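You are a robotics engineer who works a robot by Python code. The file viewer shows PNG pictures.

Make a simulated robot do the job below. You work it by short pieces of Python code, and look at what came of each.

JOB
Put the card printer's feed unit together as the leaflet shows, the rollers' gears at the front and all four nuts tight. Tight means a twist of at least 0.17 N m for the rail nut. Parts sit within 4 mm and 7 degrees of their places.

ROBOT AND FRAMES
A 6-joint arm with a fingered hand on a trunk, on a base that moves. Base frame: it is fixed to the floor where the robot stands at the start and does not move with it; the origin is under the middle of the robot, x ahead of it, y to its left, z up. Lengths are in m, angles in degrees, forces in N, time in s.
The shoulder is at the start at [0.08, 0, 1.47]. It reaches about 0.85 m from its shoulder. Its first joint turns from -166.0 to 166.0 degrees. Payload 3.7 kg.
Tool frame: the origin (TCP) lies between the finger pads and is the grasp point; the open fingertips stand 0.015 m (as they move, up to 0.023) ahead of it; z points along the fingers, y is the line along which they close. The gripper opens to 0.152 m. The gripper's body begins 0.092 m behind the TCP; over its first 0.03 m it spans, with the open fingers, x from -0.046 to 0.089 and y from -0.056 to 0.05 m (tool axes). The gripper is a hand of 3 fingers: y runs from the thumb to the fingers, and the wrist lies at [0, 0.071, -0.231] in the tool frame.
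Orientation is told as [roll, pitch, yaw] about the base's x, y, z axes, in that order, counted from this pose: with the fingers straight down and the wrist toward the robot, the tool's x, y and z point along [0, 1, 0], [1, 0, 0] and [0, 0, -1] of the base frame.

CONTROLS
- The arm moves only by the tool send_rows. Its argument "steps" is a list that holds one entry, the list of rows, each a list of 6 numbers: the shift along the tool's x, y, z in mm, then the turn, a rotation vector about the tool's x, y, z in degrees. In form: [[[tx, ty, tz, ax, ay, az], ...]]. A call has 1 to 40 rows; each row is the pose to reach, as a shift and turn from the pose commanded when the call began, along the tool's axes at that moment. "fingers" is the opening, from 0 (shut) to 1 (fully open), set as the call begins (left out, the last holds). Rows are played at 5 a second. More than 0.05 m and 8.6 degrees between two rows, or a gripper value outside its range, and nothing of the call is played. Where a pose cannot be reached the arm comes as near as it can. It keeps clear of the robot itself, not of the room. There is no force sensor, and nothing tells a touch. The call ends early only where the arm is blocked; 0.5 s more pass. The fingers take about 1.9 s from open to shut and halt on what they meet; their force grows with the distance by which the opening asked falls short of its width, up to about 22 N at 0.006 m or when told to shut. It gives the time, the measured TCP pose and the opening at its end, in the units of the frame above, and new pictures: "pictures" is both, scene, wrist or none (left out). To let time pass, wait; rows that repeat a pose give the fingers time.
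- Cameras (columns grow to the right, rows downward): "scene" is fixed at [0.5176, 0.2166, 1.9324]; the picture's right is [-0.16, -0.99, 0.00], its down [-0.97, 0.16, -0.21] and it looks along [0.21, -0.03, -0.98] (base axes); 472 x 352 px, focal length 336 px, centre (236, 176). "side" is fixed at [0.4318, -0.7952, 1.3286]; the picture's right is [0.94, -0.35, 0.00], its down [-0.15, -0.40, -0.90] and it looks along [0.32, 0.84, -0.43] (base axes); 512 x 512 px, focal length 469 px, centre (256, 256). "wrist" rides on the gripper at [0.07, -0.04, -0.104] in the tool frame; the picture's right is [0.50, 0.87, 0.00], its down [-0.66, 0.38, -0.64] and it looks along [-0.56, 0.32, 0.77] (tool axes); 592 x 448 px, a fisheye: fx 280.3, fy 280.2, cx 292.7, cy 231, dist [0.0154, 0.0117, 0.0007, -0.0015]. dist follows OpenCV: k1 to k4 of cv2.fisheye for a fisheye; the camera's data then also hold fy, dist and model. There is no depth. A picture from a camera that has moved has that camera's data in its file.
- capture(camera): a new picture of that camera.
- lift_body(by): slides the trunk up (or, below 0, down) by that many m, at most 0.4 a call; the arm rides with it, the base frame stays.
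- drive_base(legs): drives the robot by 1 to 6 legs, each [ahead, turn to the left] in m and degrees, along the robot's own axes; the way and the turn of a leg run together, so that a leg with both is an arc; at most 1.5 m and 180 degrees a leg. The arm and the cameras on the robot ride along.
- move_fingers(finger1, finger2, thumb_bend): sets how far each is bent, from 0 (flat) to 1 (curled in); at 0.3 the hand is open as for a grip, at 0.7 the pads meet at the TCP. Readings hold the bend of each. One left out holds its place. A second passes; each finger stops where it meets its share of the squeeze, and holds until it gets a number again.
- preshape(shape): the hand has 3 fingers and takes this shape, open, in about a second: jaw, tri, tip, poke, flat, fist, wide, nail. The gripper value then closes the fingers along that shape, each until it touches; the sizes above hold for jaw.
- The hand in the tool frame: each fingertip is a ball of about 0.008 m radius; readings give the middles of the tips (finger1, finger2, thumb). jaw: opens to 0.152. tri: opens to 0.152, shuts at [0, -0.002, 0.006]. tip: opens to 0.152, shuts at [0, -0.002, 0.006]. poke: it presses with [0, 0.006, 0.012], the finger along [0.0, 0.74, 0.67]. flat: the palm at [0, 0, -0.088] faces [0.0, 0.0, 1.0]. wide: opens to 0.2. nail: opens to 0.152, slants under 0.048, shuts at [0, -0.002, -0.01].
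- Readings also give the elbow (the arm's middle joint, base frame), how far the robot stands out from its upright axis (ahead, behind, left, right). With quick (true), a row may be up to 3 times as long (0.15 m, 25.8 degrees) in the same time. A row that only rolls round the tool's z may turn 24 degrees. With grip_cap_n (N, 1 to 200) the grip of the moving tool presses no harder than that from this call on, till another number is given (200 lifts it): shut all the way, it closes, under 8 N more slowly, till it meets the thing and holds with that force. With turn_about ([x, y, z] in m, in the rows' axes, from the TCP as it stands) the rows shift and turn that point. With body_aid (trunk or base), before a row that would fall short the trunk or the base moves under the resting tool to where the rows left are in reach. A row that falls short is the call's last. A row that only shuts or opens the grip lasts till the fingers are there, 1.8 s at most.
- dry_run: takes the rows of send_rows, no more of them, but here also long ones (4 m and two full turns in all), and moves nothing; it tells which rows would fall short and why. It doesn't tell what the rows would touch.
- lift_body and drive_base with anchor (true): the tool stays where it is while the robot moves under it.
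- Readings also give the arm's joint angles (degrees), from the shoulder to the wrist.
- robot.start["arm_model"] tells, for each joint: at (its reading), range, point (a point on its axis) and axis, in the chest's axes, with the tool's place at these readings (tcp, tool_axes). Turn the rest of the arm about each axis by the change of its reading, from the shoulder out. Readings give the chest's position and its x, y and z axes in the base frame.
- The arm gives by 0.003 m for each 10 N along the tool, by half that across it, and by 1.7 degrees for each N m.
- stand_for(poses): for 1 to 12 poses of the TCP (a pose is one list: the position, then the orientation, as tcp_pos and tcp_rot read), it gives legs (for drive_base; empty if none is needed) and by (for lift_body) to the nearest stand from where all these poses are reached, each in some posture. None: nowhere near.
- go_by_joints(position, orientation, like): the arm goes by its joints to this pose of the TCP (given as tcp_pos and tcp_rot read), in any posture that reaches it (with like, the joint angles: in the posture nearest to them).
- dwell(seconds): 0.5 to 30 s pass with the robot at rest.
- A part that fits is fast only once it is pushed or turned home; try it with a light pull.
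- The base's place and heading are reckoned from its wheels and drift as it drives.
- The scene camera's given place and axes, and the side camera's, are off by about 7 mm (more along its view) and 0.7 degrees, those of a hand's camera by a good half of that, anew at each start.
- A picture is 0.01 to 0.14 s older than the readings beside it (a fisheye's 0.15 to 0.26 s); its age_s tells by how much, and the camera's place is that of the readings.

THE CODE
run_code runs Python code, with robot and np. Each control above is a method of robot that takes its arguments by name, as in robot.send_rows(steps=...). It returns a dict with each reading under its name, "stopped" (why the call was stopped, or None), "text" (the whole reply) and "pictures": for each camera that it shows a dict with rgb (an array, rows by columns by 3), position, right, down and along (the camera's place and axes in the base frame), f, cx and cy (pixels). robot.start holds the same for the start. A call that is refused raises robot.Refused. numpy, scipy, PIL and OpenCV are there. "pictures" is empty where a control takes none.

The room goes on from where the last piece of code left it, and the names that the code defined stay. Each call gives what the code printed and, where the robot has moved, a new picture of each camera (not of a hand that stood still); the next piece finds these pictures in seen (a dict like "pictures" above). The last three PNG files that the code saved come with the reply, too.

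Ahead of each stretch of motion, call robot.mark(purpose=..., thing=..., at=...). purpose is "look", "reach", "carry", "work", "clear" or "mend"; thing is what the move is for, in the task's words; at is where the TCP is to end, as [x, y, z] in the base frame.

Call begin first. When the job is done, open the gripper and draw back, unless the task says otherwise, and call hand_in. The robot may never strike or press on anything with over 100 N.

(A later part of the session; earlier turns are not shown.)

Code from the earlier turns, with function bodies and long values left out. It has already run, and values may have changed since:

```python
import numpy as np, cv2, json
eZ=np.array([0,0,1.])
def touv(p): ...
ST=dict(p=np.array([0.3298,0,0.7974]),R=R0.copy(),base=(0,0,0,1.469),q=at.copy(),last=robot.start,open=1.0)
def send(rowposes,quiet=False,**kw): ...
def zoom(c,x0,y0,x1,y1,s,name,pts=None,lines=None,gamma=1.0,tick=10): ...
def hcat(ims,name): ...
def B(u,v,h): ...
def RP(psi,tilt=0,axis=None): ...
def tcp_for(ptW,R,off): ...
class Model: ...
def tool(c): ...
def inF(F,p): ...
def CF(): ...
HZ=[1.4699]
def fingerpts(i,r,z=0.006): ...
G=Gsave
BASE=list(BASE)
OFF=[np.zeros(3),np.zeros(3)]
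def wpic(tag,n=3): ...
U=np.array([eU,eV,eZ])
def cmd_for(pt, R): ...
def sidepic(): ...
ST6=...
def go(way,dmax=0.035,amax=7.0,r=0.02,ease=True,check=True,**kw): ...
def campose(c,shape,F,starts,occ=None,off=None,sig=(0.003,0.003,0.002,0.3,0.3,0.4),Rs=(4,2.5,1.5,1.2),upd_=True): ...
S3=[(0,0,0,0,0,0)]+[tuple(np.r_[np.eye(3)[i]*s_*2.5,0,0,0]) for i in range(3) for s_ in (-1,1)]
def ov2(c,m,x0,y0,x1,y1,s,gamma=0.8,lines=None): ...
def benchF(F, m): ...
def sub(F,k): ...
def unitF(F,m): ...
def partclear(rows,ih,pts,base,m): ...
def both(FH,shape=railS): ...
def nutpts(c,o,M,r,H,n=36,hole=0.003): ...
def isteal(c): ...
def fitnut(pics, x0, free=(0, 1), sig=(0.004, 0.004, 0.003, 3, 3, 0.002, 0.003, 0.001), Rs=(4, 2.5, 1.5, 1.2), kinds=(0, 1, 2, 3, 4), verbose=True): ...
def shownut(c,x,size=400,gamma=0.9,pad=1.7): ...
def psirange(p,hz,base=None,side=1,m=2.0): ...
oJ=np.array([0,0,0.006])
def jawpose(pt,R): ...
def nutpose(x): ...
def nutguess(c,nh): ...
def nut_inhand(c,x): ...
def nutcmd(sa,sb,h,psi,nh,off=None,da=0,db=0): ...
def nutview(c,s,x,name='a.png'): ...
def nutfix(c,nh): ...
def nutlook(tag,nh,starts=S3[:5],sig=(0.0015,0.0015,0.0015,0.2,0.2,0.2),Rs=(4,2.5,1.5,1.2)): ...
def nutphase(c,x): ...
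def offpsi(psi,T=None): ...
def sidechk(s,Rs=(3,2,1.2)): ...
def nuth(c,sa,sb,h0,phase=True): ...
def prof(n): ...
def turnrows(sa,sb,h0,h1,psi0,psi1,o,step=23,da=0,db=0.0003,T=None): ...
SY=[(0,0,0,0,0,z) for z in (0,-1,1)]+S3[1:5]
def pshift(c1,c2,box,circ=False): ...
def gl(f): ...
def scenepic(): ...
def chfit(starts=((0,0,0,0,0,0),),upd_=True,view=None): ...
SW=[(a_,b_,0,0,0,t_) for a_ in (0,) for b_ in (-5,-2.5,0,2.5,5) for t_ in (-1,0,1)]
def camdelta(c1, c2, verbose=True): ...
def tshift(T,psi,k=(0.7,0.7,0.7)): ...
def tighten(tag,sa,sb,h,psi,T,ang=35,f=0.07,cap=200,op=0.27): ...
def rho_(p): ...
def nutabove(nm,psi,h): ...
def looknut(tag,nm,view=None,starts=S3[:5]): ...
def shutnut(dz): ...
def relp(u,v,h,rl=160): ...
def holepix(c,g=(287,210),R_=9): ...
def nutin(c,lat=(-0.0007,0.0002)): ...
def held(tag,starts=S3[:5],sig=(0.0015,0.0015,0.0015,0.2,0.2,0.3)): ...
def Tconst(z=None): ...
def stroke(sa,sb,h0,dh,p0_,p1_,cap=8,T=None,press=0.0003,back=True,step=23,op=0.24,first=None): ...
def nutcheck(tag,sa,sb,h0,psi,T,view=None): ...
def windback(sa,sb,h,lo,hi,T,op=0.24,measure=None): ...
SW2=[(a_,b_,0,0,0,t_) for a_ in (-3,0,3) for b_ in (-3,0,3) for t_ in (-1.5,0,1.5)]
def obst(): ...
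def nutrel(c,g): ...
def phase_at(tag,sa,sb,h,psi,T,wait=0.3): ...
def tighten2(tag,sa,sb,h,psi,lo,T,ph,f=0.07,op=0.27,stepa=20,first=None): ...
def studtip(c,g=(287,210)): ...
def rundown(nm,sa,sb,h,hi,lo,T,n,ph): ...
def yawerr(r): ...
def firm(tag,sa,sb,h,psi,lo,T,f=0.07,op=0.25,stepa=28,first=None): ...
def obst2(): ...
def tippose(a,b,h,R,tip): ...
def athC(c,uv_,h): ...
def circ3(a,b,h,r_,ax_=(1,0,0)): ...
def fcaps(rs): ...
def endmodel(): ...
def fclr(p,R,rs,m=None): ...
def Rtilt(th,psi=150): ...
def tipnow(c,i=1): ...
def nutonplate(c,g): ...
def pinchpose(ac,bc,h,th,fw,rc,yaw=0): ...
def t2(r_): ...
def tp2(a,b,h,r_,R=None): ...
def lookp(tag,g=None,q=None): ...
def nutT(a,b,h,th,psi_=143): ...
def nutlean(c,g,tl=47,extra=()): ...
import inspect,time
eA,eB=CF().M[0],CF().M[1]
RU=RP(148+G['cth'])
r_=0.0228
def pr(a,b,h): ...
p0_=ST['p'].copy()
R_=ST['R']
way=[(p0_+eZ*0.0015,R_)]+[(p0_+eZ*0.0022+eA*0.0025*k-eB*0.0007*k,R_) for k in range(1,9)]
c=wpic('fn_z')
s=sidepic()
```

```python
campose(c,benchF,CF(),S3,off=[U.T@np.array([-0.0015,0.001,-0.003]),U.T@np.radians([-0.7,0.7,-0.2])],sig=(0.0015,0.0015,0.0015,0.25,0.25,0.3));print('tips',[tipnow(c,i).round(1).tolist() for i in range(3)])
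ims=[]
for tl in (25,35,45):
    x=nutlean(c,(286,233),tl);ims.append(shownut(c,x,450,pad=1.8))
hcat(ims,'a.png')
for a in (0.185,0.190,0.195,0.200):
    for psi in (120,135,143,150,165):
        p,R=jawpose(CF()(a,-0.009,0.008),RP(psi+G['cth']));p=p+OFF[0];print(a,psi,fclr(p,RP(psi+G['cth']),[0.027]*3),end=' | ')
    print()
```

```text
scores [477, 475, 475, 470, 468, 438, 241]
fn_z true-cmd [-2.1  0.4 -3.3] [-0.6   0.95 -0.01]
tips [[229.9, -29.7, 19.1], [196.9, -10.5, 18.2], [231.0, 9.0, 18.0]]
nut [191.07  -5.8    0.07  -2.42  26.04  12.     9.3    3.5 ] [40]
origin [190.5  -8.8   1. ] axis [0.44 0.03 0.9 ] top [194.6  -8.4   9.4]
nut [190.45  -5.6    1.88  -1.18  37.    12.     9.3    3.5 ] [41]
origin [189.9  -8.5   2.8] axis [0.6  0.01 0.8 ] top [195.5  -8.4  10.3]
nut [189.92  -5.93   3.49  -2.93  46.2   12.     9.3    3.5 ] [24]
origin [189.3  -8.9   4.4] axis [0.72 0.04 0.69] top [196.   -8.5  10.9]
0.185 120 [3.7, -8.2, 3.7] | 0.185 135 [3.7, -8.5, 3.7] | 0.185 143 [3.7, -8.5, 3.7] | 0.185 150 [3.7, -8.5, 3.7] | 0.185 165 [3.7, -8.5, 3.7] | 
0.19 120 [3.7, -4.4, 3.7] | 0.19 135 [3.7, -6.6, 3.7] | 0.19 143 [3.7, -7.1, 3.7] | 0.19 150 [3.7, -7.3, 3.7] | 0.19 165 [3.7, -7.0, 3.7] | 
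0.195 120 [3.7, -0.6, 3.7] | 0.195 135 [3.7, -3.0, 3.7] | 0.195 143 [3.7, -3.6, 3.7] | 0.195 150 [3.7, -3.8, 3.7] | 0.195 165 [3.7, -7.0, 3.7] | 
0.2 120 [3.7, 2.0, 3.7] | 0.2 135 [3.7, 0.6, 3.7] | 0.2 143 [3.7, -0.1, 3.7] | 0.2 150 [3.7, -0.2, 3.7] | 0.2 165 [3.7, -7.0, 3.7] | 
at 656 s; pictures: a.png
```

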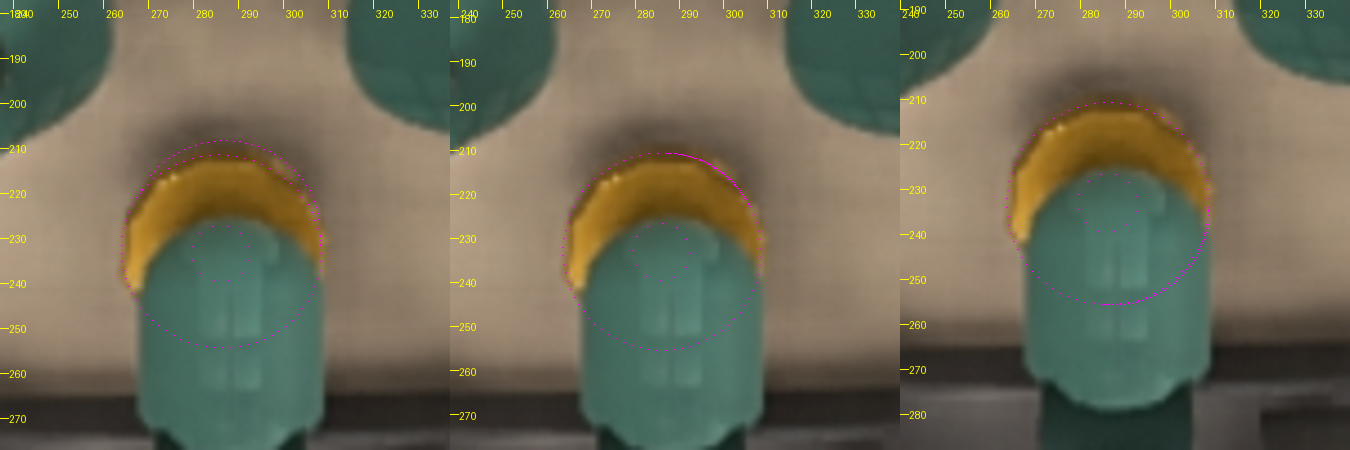

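```python
print(psirange(CF()(0.188,-0.009,0.008)))
for a in (0.184,0.187,0.190):
    for psi in (75,80,85,90,95,100,105):
        R=RP(psi+G['cth']);p=tcp_for(CF()(a,-0.009,0.008),R,oJ);print(a,psi,fclr(p,R,[0.026]*3),fclr(p,R,[0.020]*3))
print(oJ)
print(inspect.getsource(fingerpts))
print(fingerpts(1,0.026))
```

```text
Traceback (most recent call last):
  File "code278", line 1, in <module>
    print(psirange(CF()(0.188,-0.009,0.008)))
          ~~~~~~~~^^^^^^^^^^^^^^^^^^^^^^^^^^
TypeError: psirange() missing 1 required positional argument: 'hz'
at 656 s; pictures: none, as the robot has not moved
```

```python
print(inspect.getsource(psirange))
print(psirange(CF()(0.188,-0.009,0.008),HZ))
for a in (0.184,0.187,0.190):
    for psi in (75,80,85,90,95,100,105):
        R=RP(psi+G['cth']);p=tcp_for(CF()(a,-0.009,0.008),R,oJ);print(a,psi,fclr(p,R,[0.026]*3),fclr(p,R,[0.020]*3))
print(oJ)
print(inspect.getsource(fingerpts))
print(fingerpts(1,0.026))
```

```text
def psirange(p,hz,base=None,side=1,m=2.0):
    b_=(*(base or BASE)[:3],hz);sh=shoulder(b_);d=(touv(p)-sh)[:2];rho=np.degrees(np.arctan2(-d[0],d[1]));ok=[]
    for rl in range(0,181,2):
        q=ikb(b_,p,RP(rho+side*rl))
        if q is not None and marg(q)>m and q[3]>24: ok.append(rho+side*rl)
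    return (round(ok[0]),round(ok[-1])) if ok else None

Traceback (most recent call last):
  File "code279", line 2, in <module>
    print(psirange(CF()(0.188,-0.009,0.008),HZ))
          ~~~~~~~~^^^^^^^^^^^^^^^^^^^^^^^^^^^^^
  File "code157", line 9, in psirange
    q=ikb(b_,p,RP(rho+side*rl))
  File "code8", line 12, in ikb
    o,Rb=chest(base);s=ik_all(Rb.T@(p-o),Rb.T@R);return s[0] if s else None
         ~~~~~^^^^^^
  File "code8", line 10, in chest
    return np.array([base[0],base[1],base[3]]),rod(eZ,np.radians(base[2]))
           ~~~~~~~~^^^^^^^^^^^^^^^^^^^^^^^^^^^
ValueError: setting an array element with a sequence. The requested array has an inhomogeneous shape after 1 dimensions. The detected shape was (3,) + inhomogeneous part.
at 656 s; pictures: none, as the robot has not moved
```

```python
print(HZ,BASE)
print(psirange(CF()(0.188,-0.009,0.008),1.476))
for a in (0.184,0.187,0.190):
    for psi in (75,80,85,90,95,100,105):
        R=RP(psi+G['cth']);p=tcp_for(CF()(a,-0.009,0.008),R,oJ);print(a,psi,fclr(p,R,[0.026]*3),fclr(p,R,[0.020]*3))
print(oJ)
print(fingerpts(1,0.026))
```

```text
[np.float64(1.477042797525246)] [np.float64(0.34728750123750995), np.float64(-0.17730903059189634), np.float64(1.8604948058049817)]
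(44, 162)
0.184 75 [-11.0, 3.7, 3.7] [-11.0, 3.5, 3.5]
0.184 80 [-11.0, -0.5, 3.7] [-11.0, 0.1, 3.5]
0.184 85 [-11.0, -4.7, 3.7] [-11.0, -3.9, 3.5]
0.184 90 [-8.2, -8.7, 3.7] [-8.2, -7.8, 3.5]
0.184 95 [-3.9, -11.0, 3.7] [-3.9, -11.0, 3.5]
0.184 100 [0.3, -11.0, 3.7] [0.3, -10.3, 3.5]
0.184 105 [3.7, -8.6, 3.7] [3.5, -7.3, 3.5]
0.187 75 [-11.0, 3.7, 3.7] [-11.0, 3.5, 3.5]
0.187 80 [-11.0, 2.5, 3.7] [-11.0, 3.1, 3.5]
0.187 85 [-10.0, -1.7, 3.7] [-9.2, -0.9, 3.5]
0.187 90 [-5.6, -5.7, 3.7] [-5.4, -4.8, 3.5]
0.187 95 [-1.2, -9.5, 3.7] [-1.2, -8.5, 3.5]
0.187 100 [3.1, -11.0, 3.7] [3.1, -10.3, 3.5]
0.187 105 [3.7, -8.6, 3.7] [3.5, -7.4, 3.5]
0.19 75 [-11.0, 3.7, 3.7] [-11.0, 3.5, 3.5]
0.19 80 [-10.7, 3.7, 3.7] [-9.6, 3.5, 3.5]
0.19 85 [-7.1, 1.3, 3.7] [-6.3, 2.1, 3.5]
0.19 90 [-2.9, -2.7, 3.7] [-2.5, -1.8, 3.5]
0.19 95 [1.5, -6.5, 3.7] [1.7, -5.5, 3.5]
0.19 100 [3.7, -10.1, 3.7] [3.5, -8.9, 3.5]
0.19 105 [3.7, -8.6, 3.7] [3.5, -7.4, 3.5]
[0.    0.    0.006]
[[-0.0364  0.021  -0.094 ]
 [-0.045   0.026  -0.0406]
 [-0.0343  0.0198 -0.0081]
 [-0.0225  0.013   0.006 ]]
at 656 s; pictures: none, as the robot has not moved
```

```python
r_=0.026
def pr(a,b,h): return cmd_for(*tp2(a,b,h,r_,RU))
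p0_=ST['p'].copy()
way=[(p0_-eA*0.003+eZ*0.001,ST['R']),(p0_-eA*0.006+eZ*0.003,ST['R']),(p0_-eA*0.010+eZ*0.0055,ST['R']),(p0_-eA*0.016+eZ*0.0065,ST['R']),pr(0.172,-0.008,0.024),pr(0.169,-0.008,0.0225)]
print([fclr(*tp2(a,-0.008,h,r_,RU),[r_]*3) for a,h in ((0.169,0.0225),(0.168,0.015),(0.169,0.014),(0.172,0.013))])
robot.mark(purpose='mend',thing='fourth nut',at=way[-1][0].tolist())
r=send(way,fingers=0.237)
time.sleep(0.6)
c=wpic('fo_a');campose(c,benchF,CF(),ST6,sig=(0.002,0.002,0.002,0.25,0.25,0.3));print('tips',[tipnow(c,i).round(1).tolist() for i in range(3)])
for a0 in (0.184,0.187,0.190):
    o_=touv(CF()(a0,-0.008,0));x=fitnut([c],[o_[0],o_[1],-0.001],free=(0,1),Rs=(3,2,1.2),verbose=True);print((inF(CF(),B(*x[:3]))*1000).round(1))
s=sidepic()
hcat([zoom(c,230,160,350,280,6,None,gamma=0.7),zoom(s,250,275,325,350,9,None,gamma=0.55)],'a.png')
```

```text
[[18.2, 7.9, 18.2], [10.7, 1.1, 10.7], [9.7, 1.1, 9.7], [8.7, 2.5, 8.7]]
t 657.3 stop None err [ 1.4  1.3 -1.2] rot 0.39 open 0.0361 bend [0.61, 0.6, 0.6] q [-0.2, -8.8, 0.0, 102.2, -18.3, -56.6, -151.8] hz 1.4761
scores [592, 581, 580, 580, 576, 576, 570, 545, 306, 273, 271, 263]
fo_a true-cmd [-0.6  0.5 -3.3] [-0.74  2.02 -0.07]
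tips [[207.8, -31.8, 22.1], [169.2, -8.2, 22.9], [210.5, 13.5, 21.7]]
nut [183.82  -5.52  -1.     0.     0.    12.     9.3    3.5 ] [34]
[183.2  -8.4  -0. ]
nut [188.58  -5.71  -1.     0.     0.    12.     9.3    3.5 ] [71]
[188.   -8.6  -0. ]
nut [188.88  -5.78  -1.     0.     0.    12.     9.3    3.5 ] [70]
[188.3  -8.7  -0. ]
at 657 s; pictures: scene, wrist, side, a.png
```

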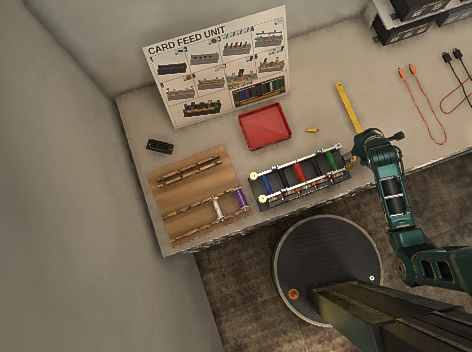

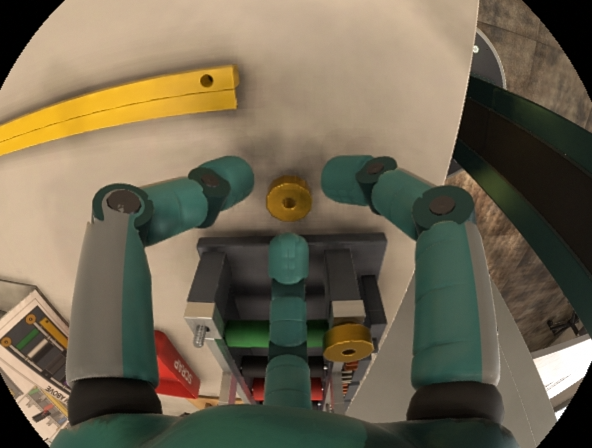

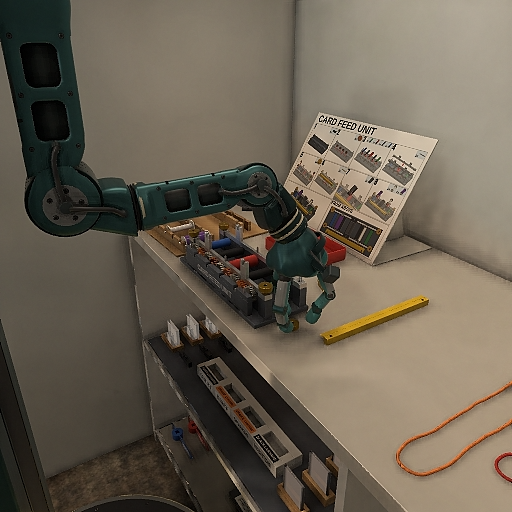

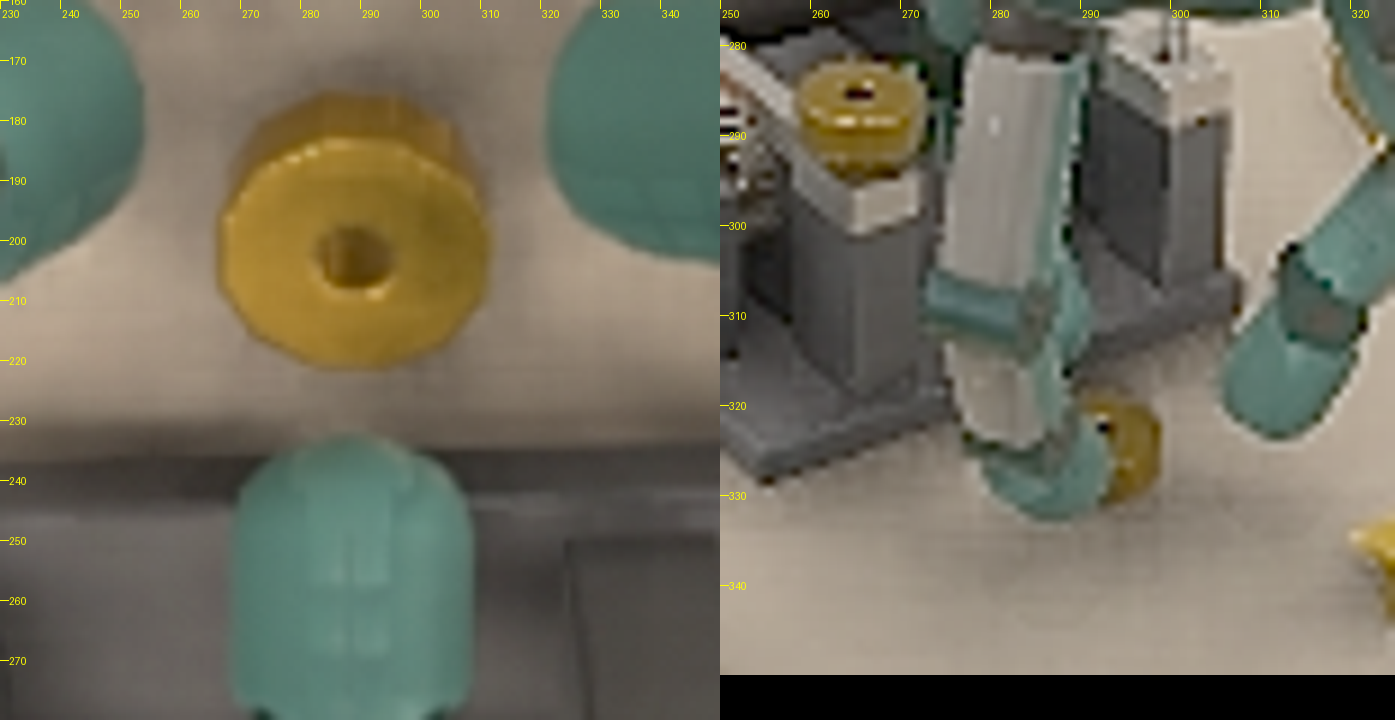

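```python
offp=lambda t,rr:[U.T@(np.array(t)/1000),U.T@np.radians(rr)]
campose(c,benchF,CF(),S3,off=offp([-0.6,0.5,-3.3],[-0.6,0.8,-0.2]),sig=(0.0015,0.0015,0.0015,0.1,0.1,0.2));print('tips',[tipnow(c,i).round(1).tolist() for i in range(3)])
o_=touv(CF()(0.188,-0.0086,0));x=fitnut([c],[o_[0],o_[1],-0.001],free=(0,1),Rs=(3,2,1.2));q=inF(CF(),B(*x[:3]));print(q*1000)
a0,b0=q[:2]
way=[pr(a0-0.0197,b0,0.019),pr(a0-0.0195,b0,0.016),pr(a0-0.0185,b0,0.0145),pr(a0-0.0165,b0,0.0135),pr(a0-0.014,b0,0.0125),pr(a0-0.0115,b0,0.0115),pr(a0-0.009,b0,0.0105),pr(a0-0.0065,b0,0.010),pr(a0-0.004,b0,0.010)]
print([fclr(p+OFF[0],RU,[r_]*3)[1] for p,R in way])
```

```text
scores [581, 580, 579, 577, 556, 525, 439]
fo_a true-cmd [-0.2  0.4 -2.3] [-0.6   0.72 -0.16]
tips [[208.3, -31.9, 23.2], [169.7, -8.2, 23.2], [211.1, 13.5, 23.0]]
nut [189.25  -5.77  -1.     0.     0.    12.     9.3    3.5 ] [71]
[188.6631  -8.693   -0.0481]
[4.9, 2.6, 2.3, 2.9, 4.0, 5.0, 6.1, 5.7, 5.7]
at 657 s; pictures: none, as the robot has not moved
```

```python
robot.mark(purpose='mend',thing='fourth nut',at=way[-1][0].tolist())
r=send(way)
time.sleep(0.6)
c=wpic('fo_b');campose(c,benchF,CF(),ST6,sig=(0.0015,0.0015,0.0015,0.1,0.1,0.2));print('tips',[tipnow(c,i).round(1).tolist() for i in range(3)])
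for a0 in (0.200,0.203,0.206):
    o_=touv(CF()(a0,-0.008,0));x=fitnut([c],[o_[0],o_[1],-0.001],free=(0,1),Rs=(3,2,1.2),verbose=True);print((inF(CF(),B(*x[:3]))*1000).round(1))
s=sidepic()
hcat([zoom(c,230,160,350,280,6,None,gamma=0.7),zoom(s,250,275,325,350,9,None,gamma=0.55)],'a.png')
```

```text
t 659.4 stop None err [ 1.6  3.2 -0.9] rot 0.34 open 0.0361 bend [0.61, 0.6, 0.6] q [3.1, -8.3, 0.0, 98.7, -16.5, -52.8, -154.5] hz 1.4761
scores [481, 478, 477, 476, 475, 475, 436, 424, 223, 208, 171, 155]
fo_b true-cmd [-0.6 -1.  -3.3] [-0.67  2.15 -0.08]
tips [[221.6, -34.0, 8.5], [182.9, -10.4, 9.6], [224.2, 11.4, 8.2]]
nut [202.53  -6.23  -1.     0.     0.    12.     9.3    3.5 ] [61]
[201.9  -9.3  -0. ]
nut [202.7   -6.19  -1.     0.     0.    12.     9.3    3.5 ] [64]
[202.1  -9.3  -0. ]
nut [204.91  -5.19  -1.     0.     0.    12.     9.3    3.5 ] [28]
[204.3  -8.3  -0. ]
at 659 s; pictures: scene, wrist, side, a.png
```

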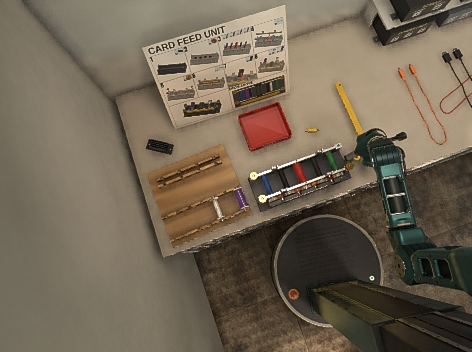

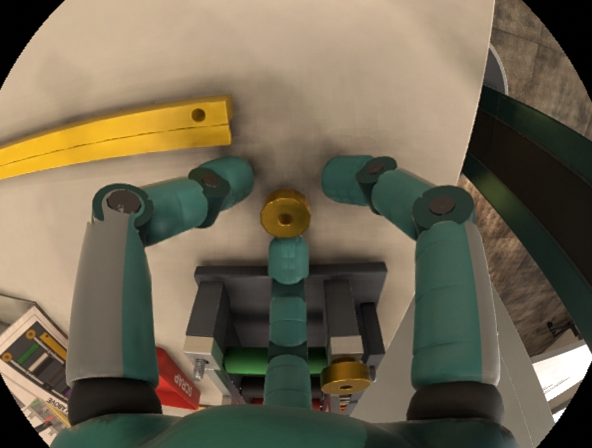

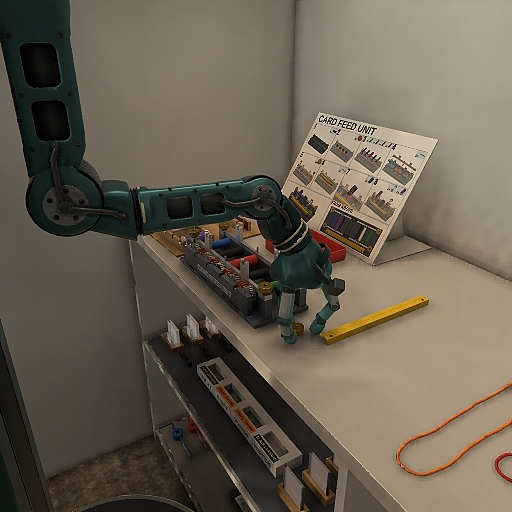

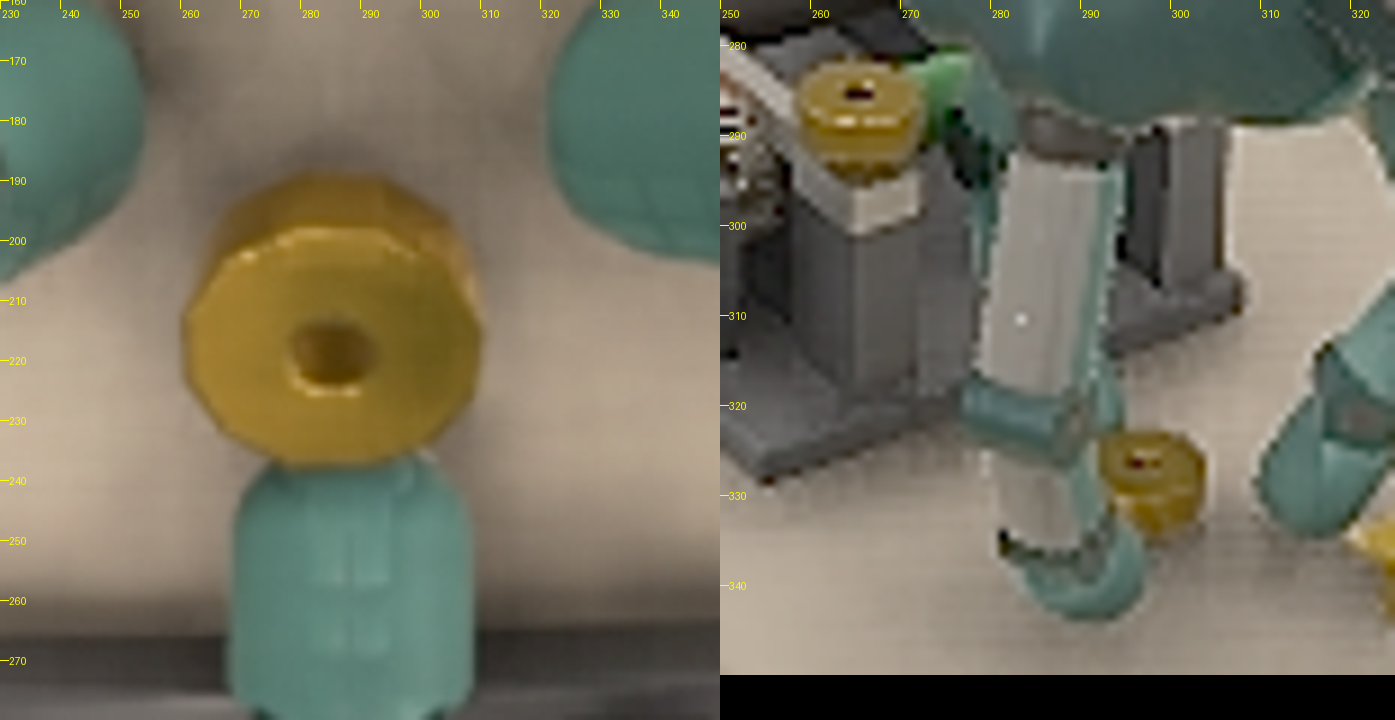

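```python
im1=ov2(c,benchF(CF(),Model()),160,220,420,440,2.7)
campose(c,benchF,CF(),S3,off=offp([-0.2,-1,-2.3],[-0.6,0.7,-0.2]),sig=(0.0015,0.0015,0.0015,0.1,0.1,0.2));print('tips',[tipnow(c,i).round(1).tolist() for i in range(3)])
im2=ov2(c,benchF(CF(),Model()),160,220,420,440,2.7);hcat([im1,im2],'a.png')
x=nutrel(c,(285.4,218.3));print((inF(CF(),B(*x[:3]))*1000).round(1))
print(c['last']['fingertips'])
```

```text
scores [477, 477, 476, 476, 475, 475, 470]
fo_b true-cmd [-0.  -1.  -1.9] [-0.68  0.73 -0.1 ]
tips [[222.3, -34.0, 10.1], [183.6, -10.5, 10.2], [224.9, 11.4, 9.9]]
[[202.0, -6.3, -1.8], [202.1, -6.3, -1.7], [202.2, -6.3, -1.7], [202.4, -6.3, -1.5], [202.3, -6.3, -1.5]]
nut in tool [-8.7  3.5 17.1]
[201.6  -9.4  -0.7]
[[0.0219, 0.0134, 0.0063], [-0.0234, 0.0139, 0.0062], [0.0001, -0.0265, 0.0065]]
at 659 s; pictures: a.png
```

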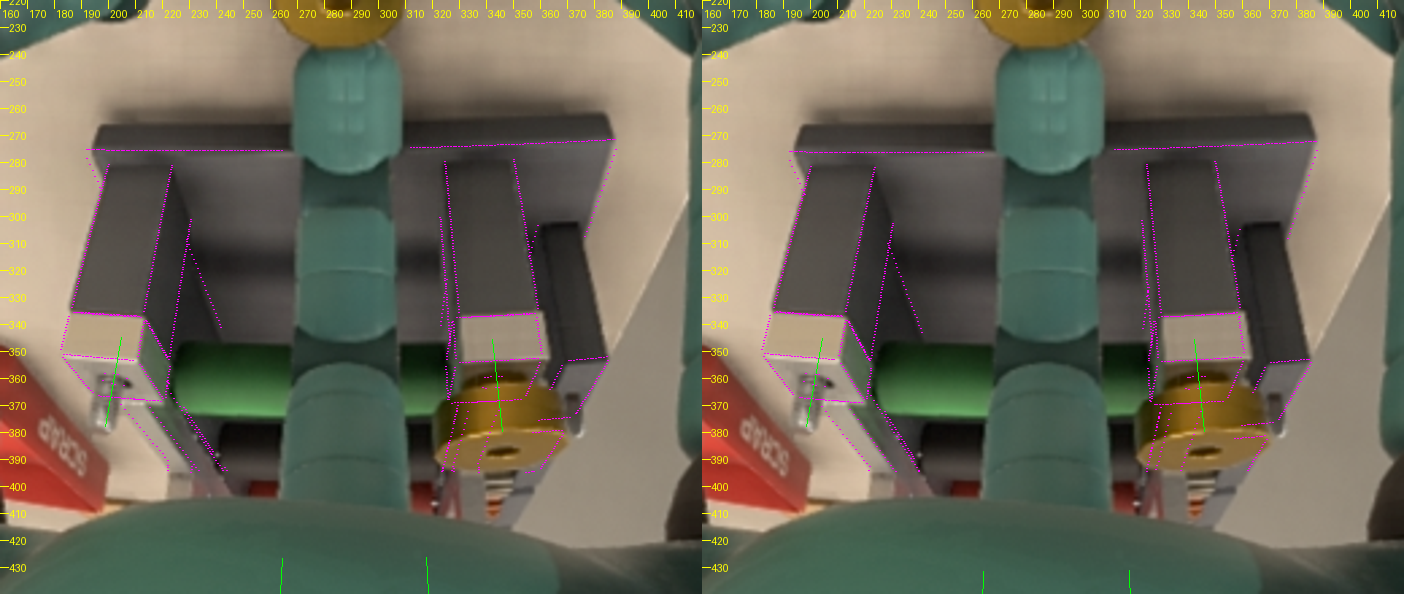

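```python
p_,R_=tool(c);d=R_@np.array([-0.0087+0.0005,0.0035-0.0003,0.003]);p0_=ST['p'].copy()
robot.mark(purpose='reach',thing='fourth nut',at=(p0_+d).tolist())
r=send([(p0_+d*np.array([.4,.4,.2]),ST['R']),(p0_+d*np.array([.8,.8,.6]),ST['R']),(p0_+d,ST['R'])],fingers=0.22)
time.sleep(0.6)
c=wpic('fo_c');campose(c,benchF,CF(),S3,sig=(0.0015,0.0015,0.0015,0.1,0.1,0.2));print('tips',[tipnow(c,i).round(1).tolist() for i in range(3)])
x=nutrel(c,holepix(c,(287,208)));print((inF(CF(),B(*x[:3]))*1000).round(1));print(c['last']['fingertips'])
s=sidepic()
hcat([zoom(c,230,160,350,280,6,None,gamma=0.7),zoom(s,250,275,325,350,9,None,gamma=0.55)],'a.png')
```

```text
t 660.5 stop None err [ 2.6  0.8 -1.7] rot 0.35 open 0.0332 bend [0.61, 0.61, 0.61] q [1.0, -8.1, 0.0, 97.7, -18.3, -52.7, -151.8] hz 1.4761
scores [496, 495, 494, 493, 469, 376, 307]
fo_c true-cmd [ 1.3 -0.4 -2.4] [-0.77  0.74  0.04]
tips [[216.1, -32.3, 5.7], [177.6, -8.3, 5.9], [216.7, 11.9, 6.8]]
[[203.6, -4.4, -2.6], [203.6, -4.4, -2.5], [203.8, -4.4, -2.3], [203.9, -4.4, -2.2], [204.0, -4.4, -2.1]]
nut in tool [-0.9 -1.  14.4]
[203.2  -7.5  -1.4]
[[0.0231, 0.0133, 0.0074], [-0.0223, 0.0132, 0.0071], [0.0003, -0.0246, 0.0061]]
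at 660 s; pictures: scene, wrist, side, a.png
```

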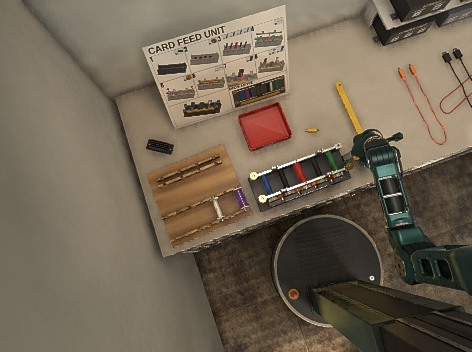

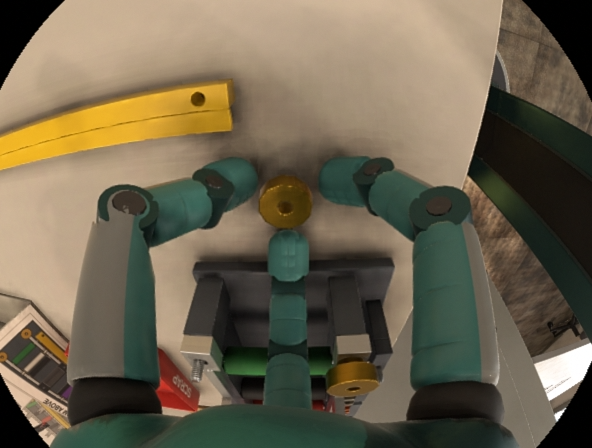

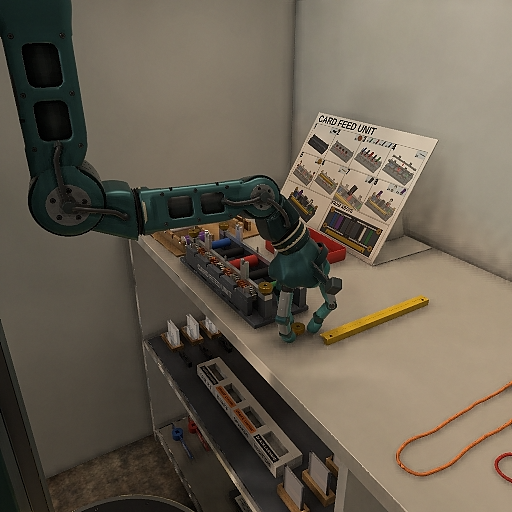

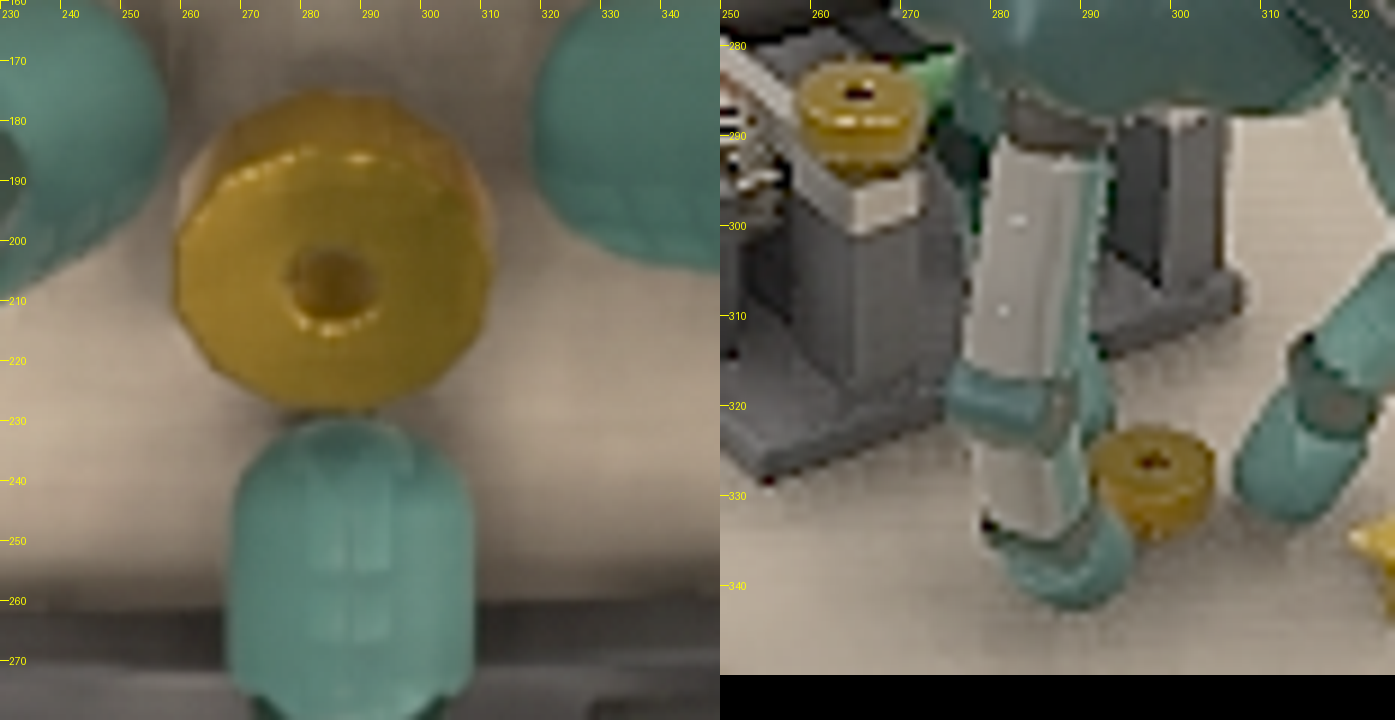

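```python
p_,R_=tool(c);d=R_@np.array([-0.0003,-0.001,0.0005]);p1=ST['p']+d
robot.mark(purpose='reach',thing='fourth nut',at=p1.tolist())
r=send([(p1,ST['R'])]*5,fingers=0.075,grip_cap_n=6);print(r['fingertips'])
time.sleep(0.4)
c=wpic('fo_d');campose(c,benchF,CF(),S3,sig=(0.0015,0.0015,0.0015,0.1,0.1,0.2));nh,q=nutin(c)
s=sidepic()
hcat([zoom(c,230,160,350,280,6,None,gamma=0.7),zoom(s,250,275,325,350,9,None,gamma=0.55)],'a.png')
```

```text
t 662.0 stop None err [ 2.1  1.8 -2.5] rot 0.3 open 0.0234 bend [0.65, 0.65, 0.64] q [1.1, -8.0, 0.0, 97.5, -18.2, -52.6, -151.7] hz 1.4761
[[0.015, 0.0092, 0.0054], [-0.0169, 0.0084, 0.0051], [0.0, -0.0194, 0.0044]]
scores [518, 516, 515, 513, 512, 507, 473]
fo_d true-cmd [ 1.3 -0.8 -2.4] [-0.76  0.75  0.1 ]
fo_d hole px [286.83 211.44] in hand [-1.   0.  12.7] vs stud a 57.9 b 30.5 h -0.2
at 662 s; pictures: scene, wrist, side, a.png
```

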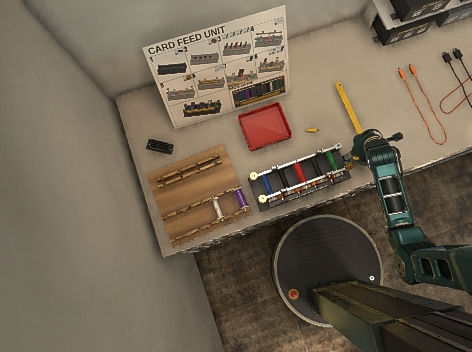

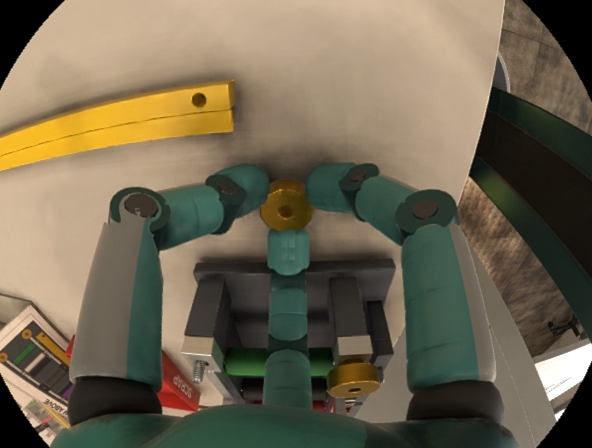

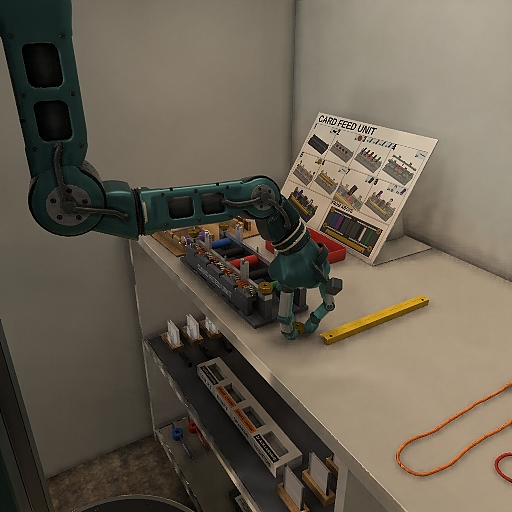

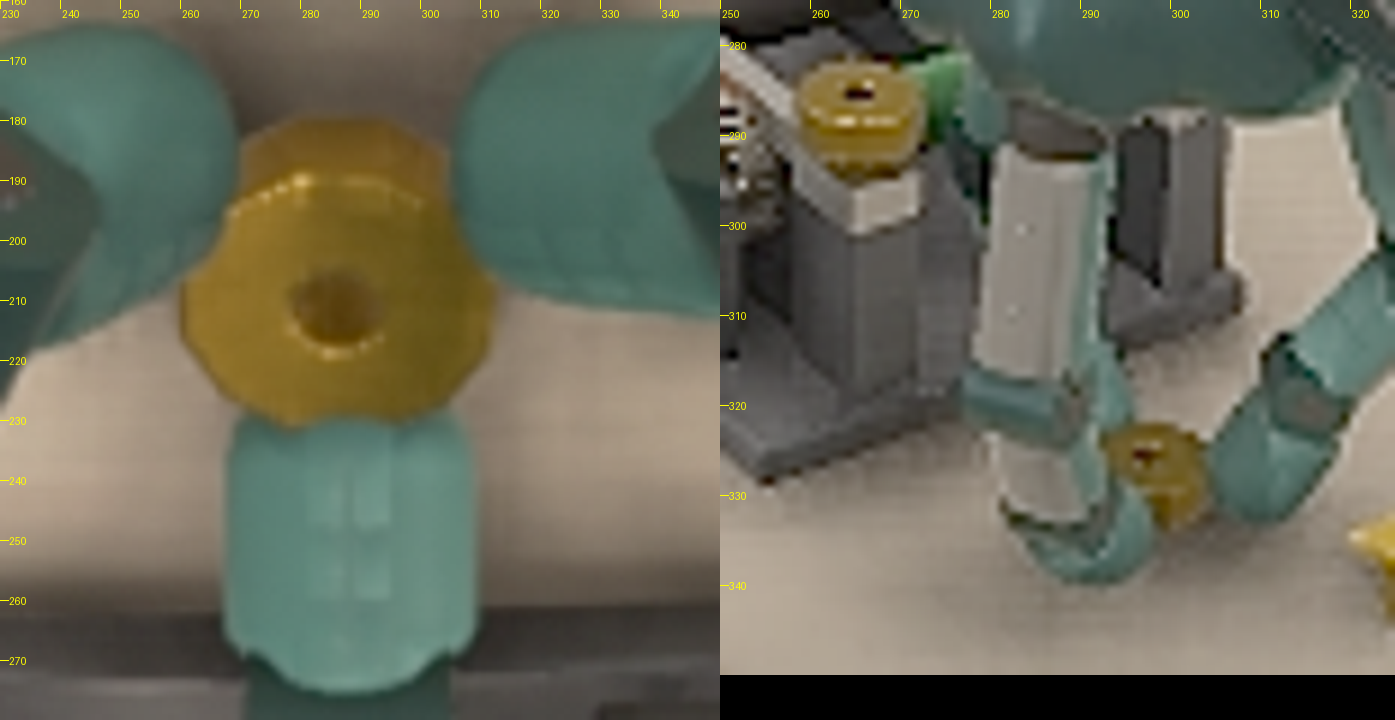

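```python
p0_=ST['p'].copy();R_=ST['R']
robot.mark(purpose='carry',thing='fourth nut',at=nutcmd(1,1,0.0785,165,nh)[0].tolist())
r=send([(p0_+eZ*z,R_) for z in (0.002,0.006,0.012,0.018)]);print(r['fingertips'])
time.sleep(0.4)
c=wpic('fo_e');campose(c,benchF,CF(),S3,sig=(0.0015,0.0015,0.0015,0.1,0.1,0.2));nh,q=nutin(c)
zoom(c,230,160,350,280,5,'a.png',gamma=0.7);print(psirange(CF()(0.145,0.038,0.07),1.476))
```

```text
t 663.2 stop None err [ 1.4  2.3 -1.9] rot 0.3 open 0.023 bend [0.65, 0.65, 0.64] q [1.1, -8.3, 0.0, 101.7, -17.3, -56.2, -153.2] hz 1.4761
[[0.015, 0.009, 0.0063], [-0.0169, 0.0084, 0.0051], [0.0, -0.0194, 0.0044]]
scores [556, 554, 553, 552, 549, 541, 503]
fo_e true-cmd [-1.5  0.2 -4.3] [-0.69  0.7  -0.16]
fo_e hole px [287.07 210.73] in hand [-0.9  0.1 13.2] vs stud a 55.2 b 31.4 h 15.4
(71, 169)
at 663 s; pictures: scene, wrist, side, a.png
```

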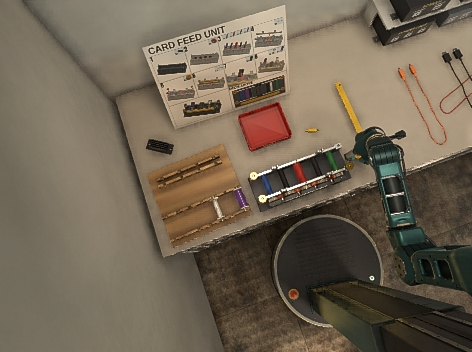

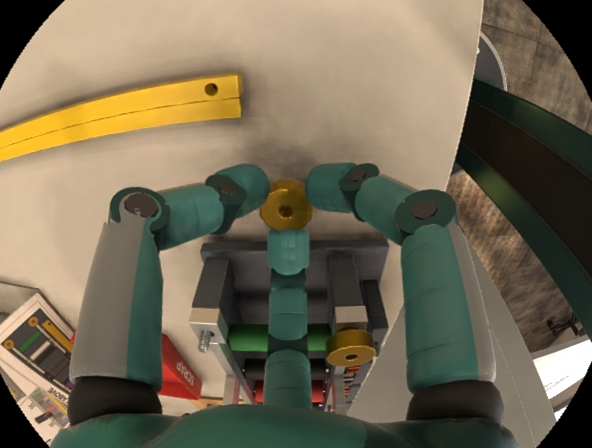

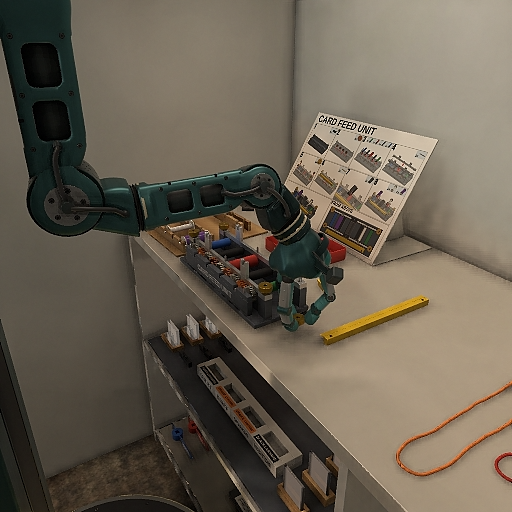

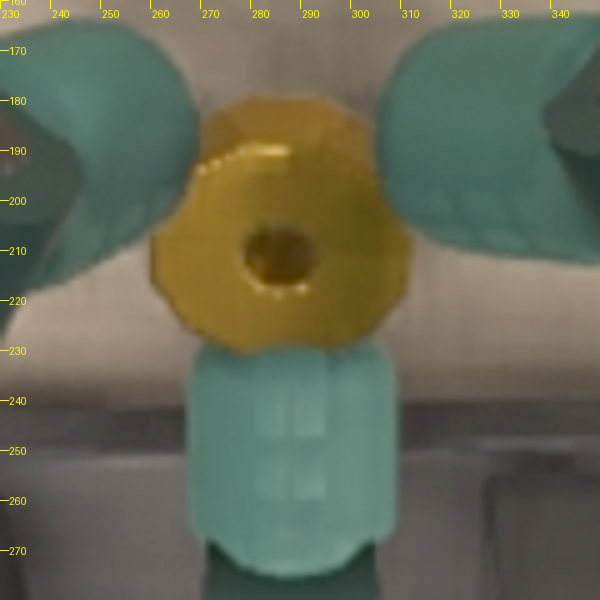

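```python
oS=offp([0.4,0,-2.3],[-0.9,0.1,-0.3])
pe,Re=nutcmd(1,1,0.0790,165,nh,off=oS)
p0_=ST['p'].copy();pm=p0_.copy();pm[2]=pe[2]+0.008
robot.mark(purpose='carry',thing='fourth nut',at=pe.tolist())
r=go([(pm,ST['R']),(pe+eZ*0.009,Re),(pe,Re)],dmax=0.014,amax=4,r=0.015);print(r['fingertips'])
OFF[0],OFF[1]=oS
c,nh,q=held('n4_a');s=sidepic()
hcat([zoom(c,230,160,350,280,5,None,gamma=0.7),ov2(c,benchF(CF(),Model()),160,140,420,400,2.3),zoom(s,275,245,325,305,8,None,gamma=0.55)],'a.png')
```

```text
t 665.9 stop None err [ 1.4  0.8 -1.6] rot 0.72 open 0.0229 bend [0.65, 0.65, 0.64] q [-7.0, -2.5, 0.0, 109.4, -9.3, -67.4, -165.2] hz 1.4761
[[0.0143, 0.0088, 0.0053], [-0.0169, 0.0084, 0.0051], [0.0, -0.0194, 0.0044]]
scores [715, 714, 711, 703, 457]
n4_a true-cmd [ 2.1  0.9 -0. ] [-0.84  0.2  -0.68]
n4_a hole px [286.38 211.52] in hand [-1.1 -0.1 12.7] vs stud a 1.5 b 1.2 h 81.8
at 666 s; pictures: scene, wrist, side, a.png
```

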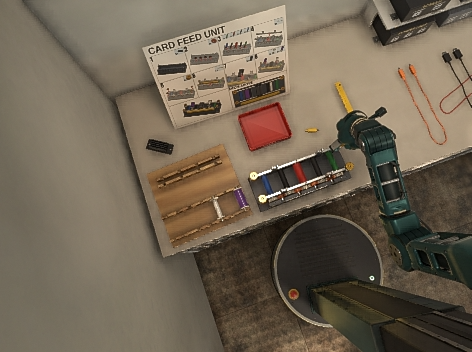

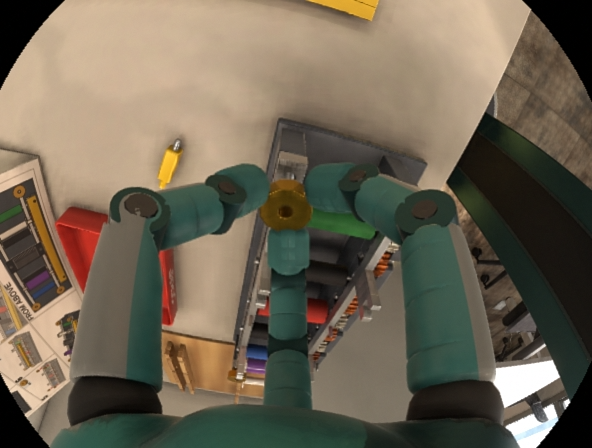

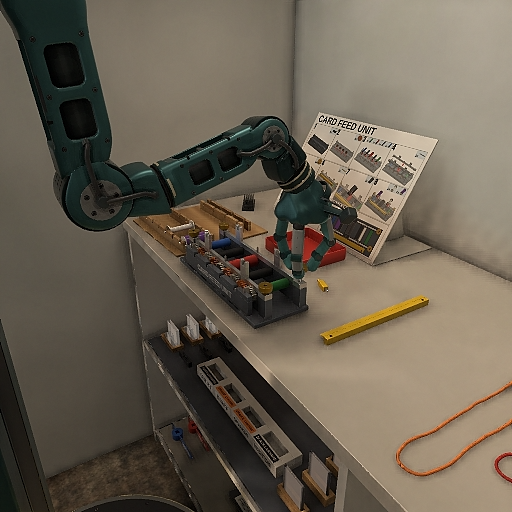

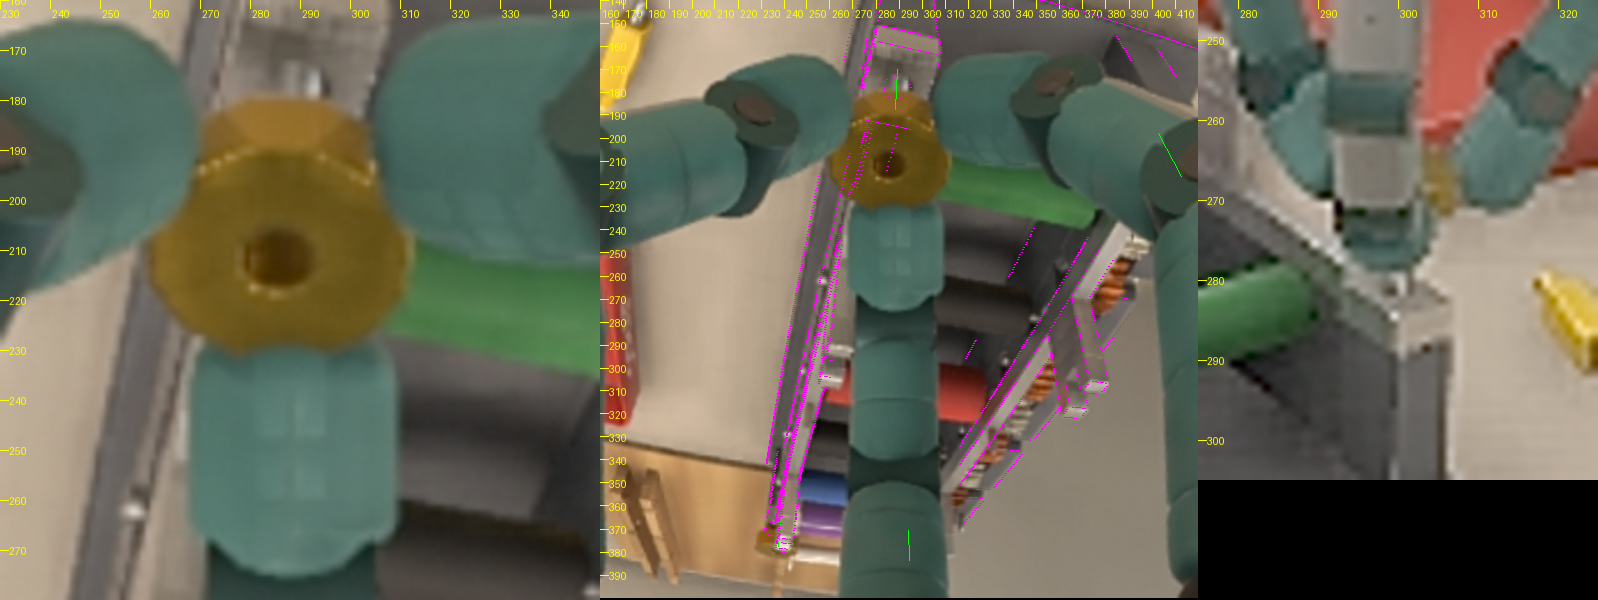

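```python
pe,Re=nutcmd(1,1,0.0755,165,nh,db=0.0003)
robot.mark(purpose='carry',thing='fourth nut',at=nutcmd(1,1,0.064,165,nh,db=0.0003)[0].tolist())
r=send([((ST['p']+pe)/2,Re),(pe,Re)])
c,nh,q=held('n4_b');s=sidepic()
hcat([zoom(c,230,160,350,280,5,None,gamma=0.7),ov2(c,benchF(CF(),Model()),160,140,420,400,2.3),zoom(s,275,245,325,305,8,None,gamma=0.55)],'a.png')
```

```text
t 666.9 stop None err [ 0.9  1.9 -1.9] rot 0.76 open 0.0229 bend [0.65, 0.65, 0.64] q [-7.2, -2.8, 0.0, 108.2, -9.2, -65.8, -165.3] hz 1.4761
scores [696, 696, 674, 668, 591]
n4_b true-cmd [ 2.3  0.7 -2. ] [-0.83  0.16 -0.56]
n4_b hole px [286.42 211.41] in hand [-1.1 -0.1 12.8] vs stud a 0.2 b 0.1 h 73.4
at 667 s; pictures: scene, wrist, side, a.png
```

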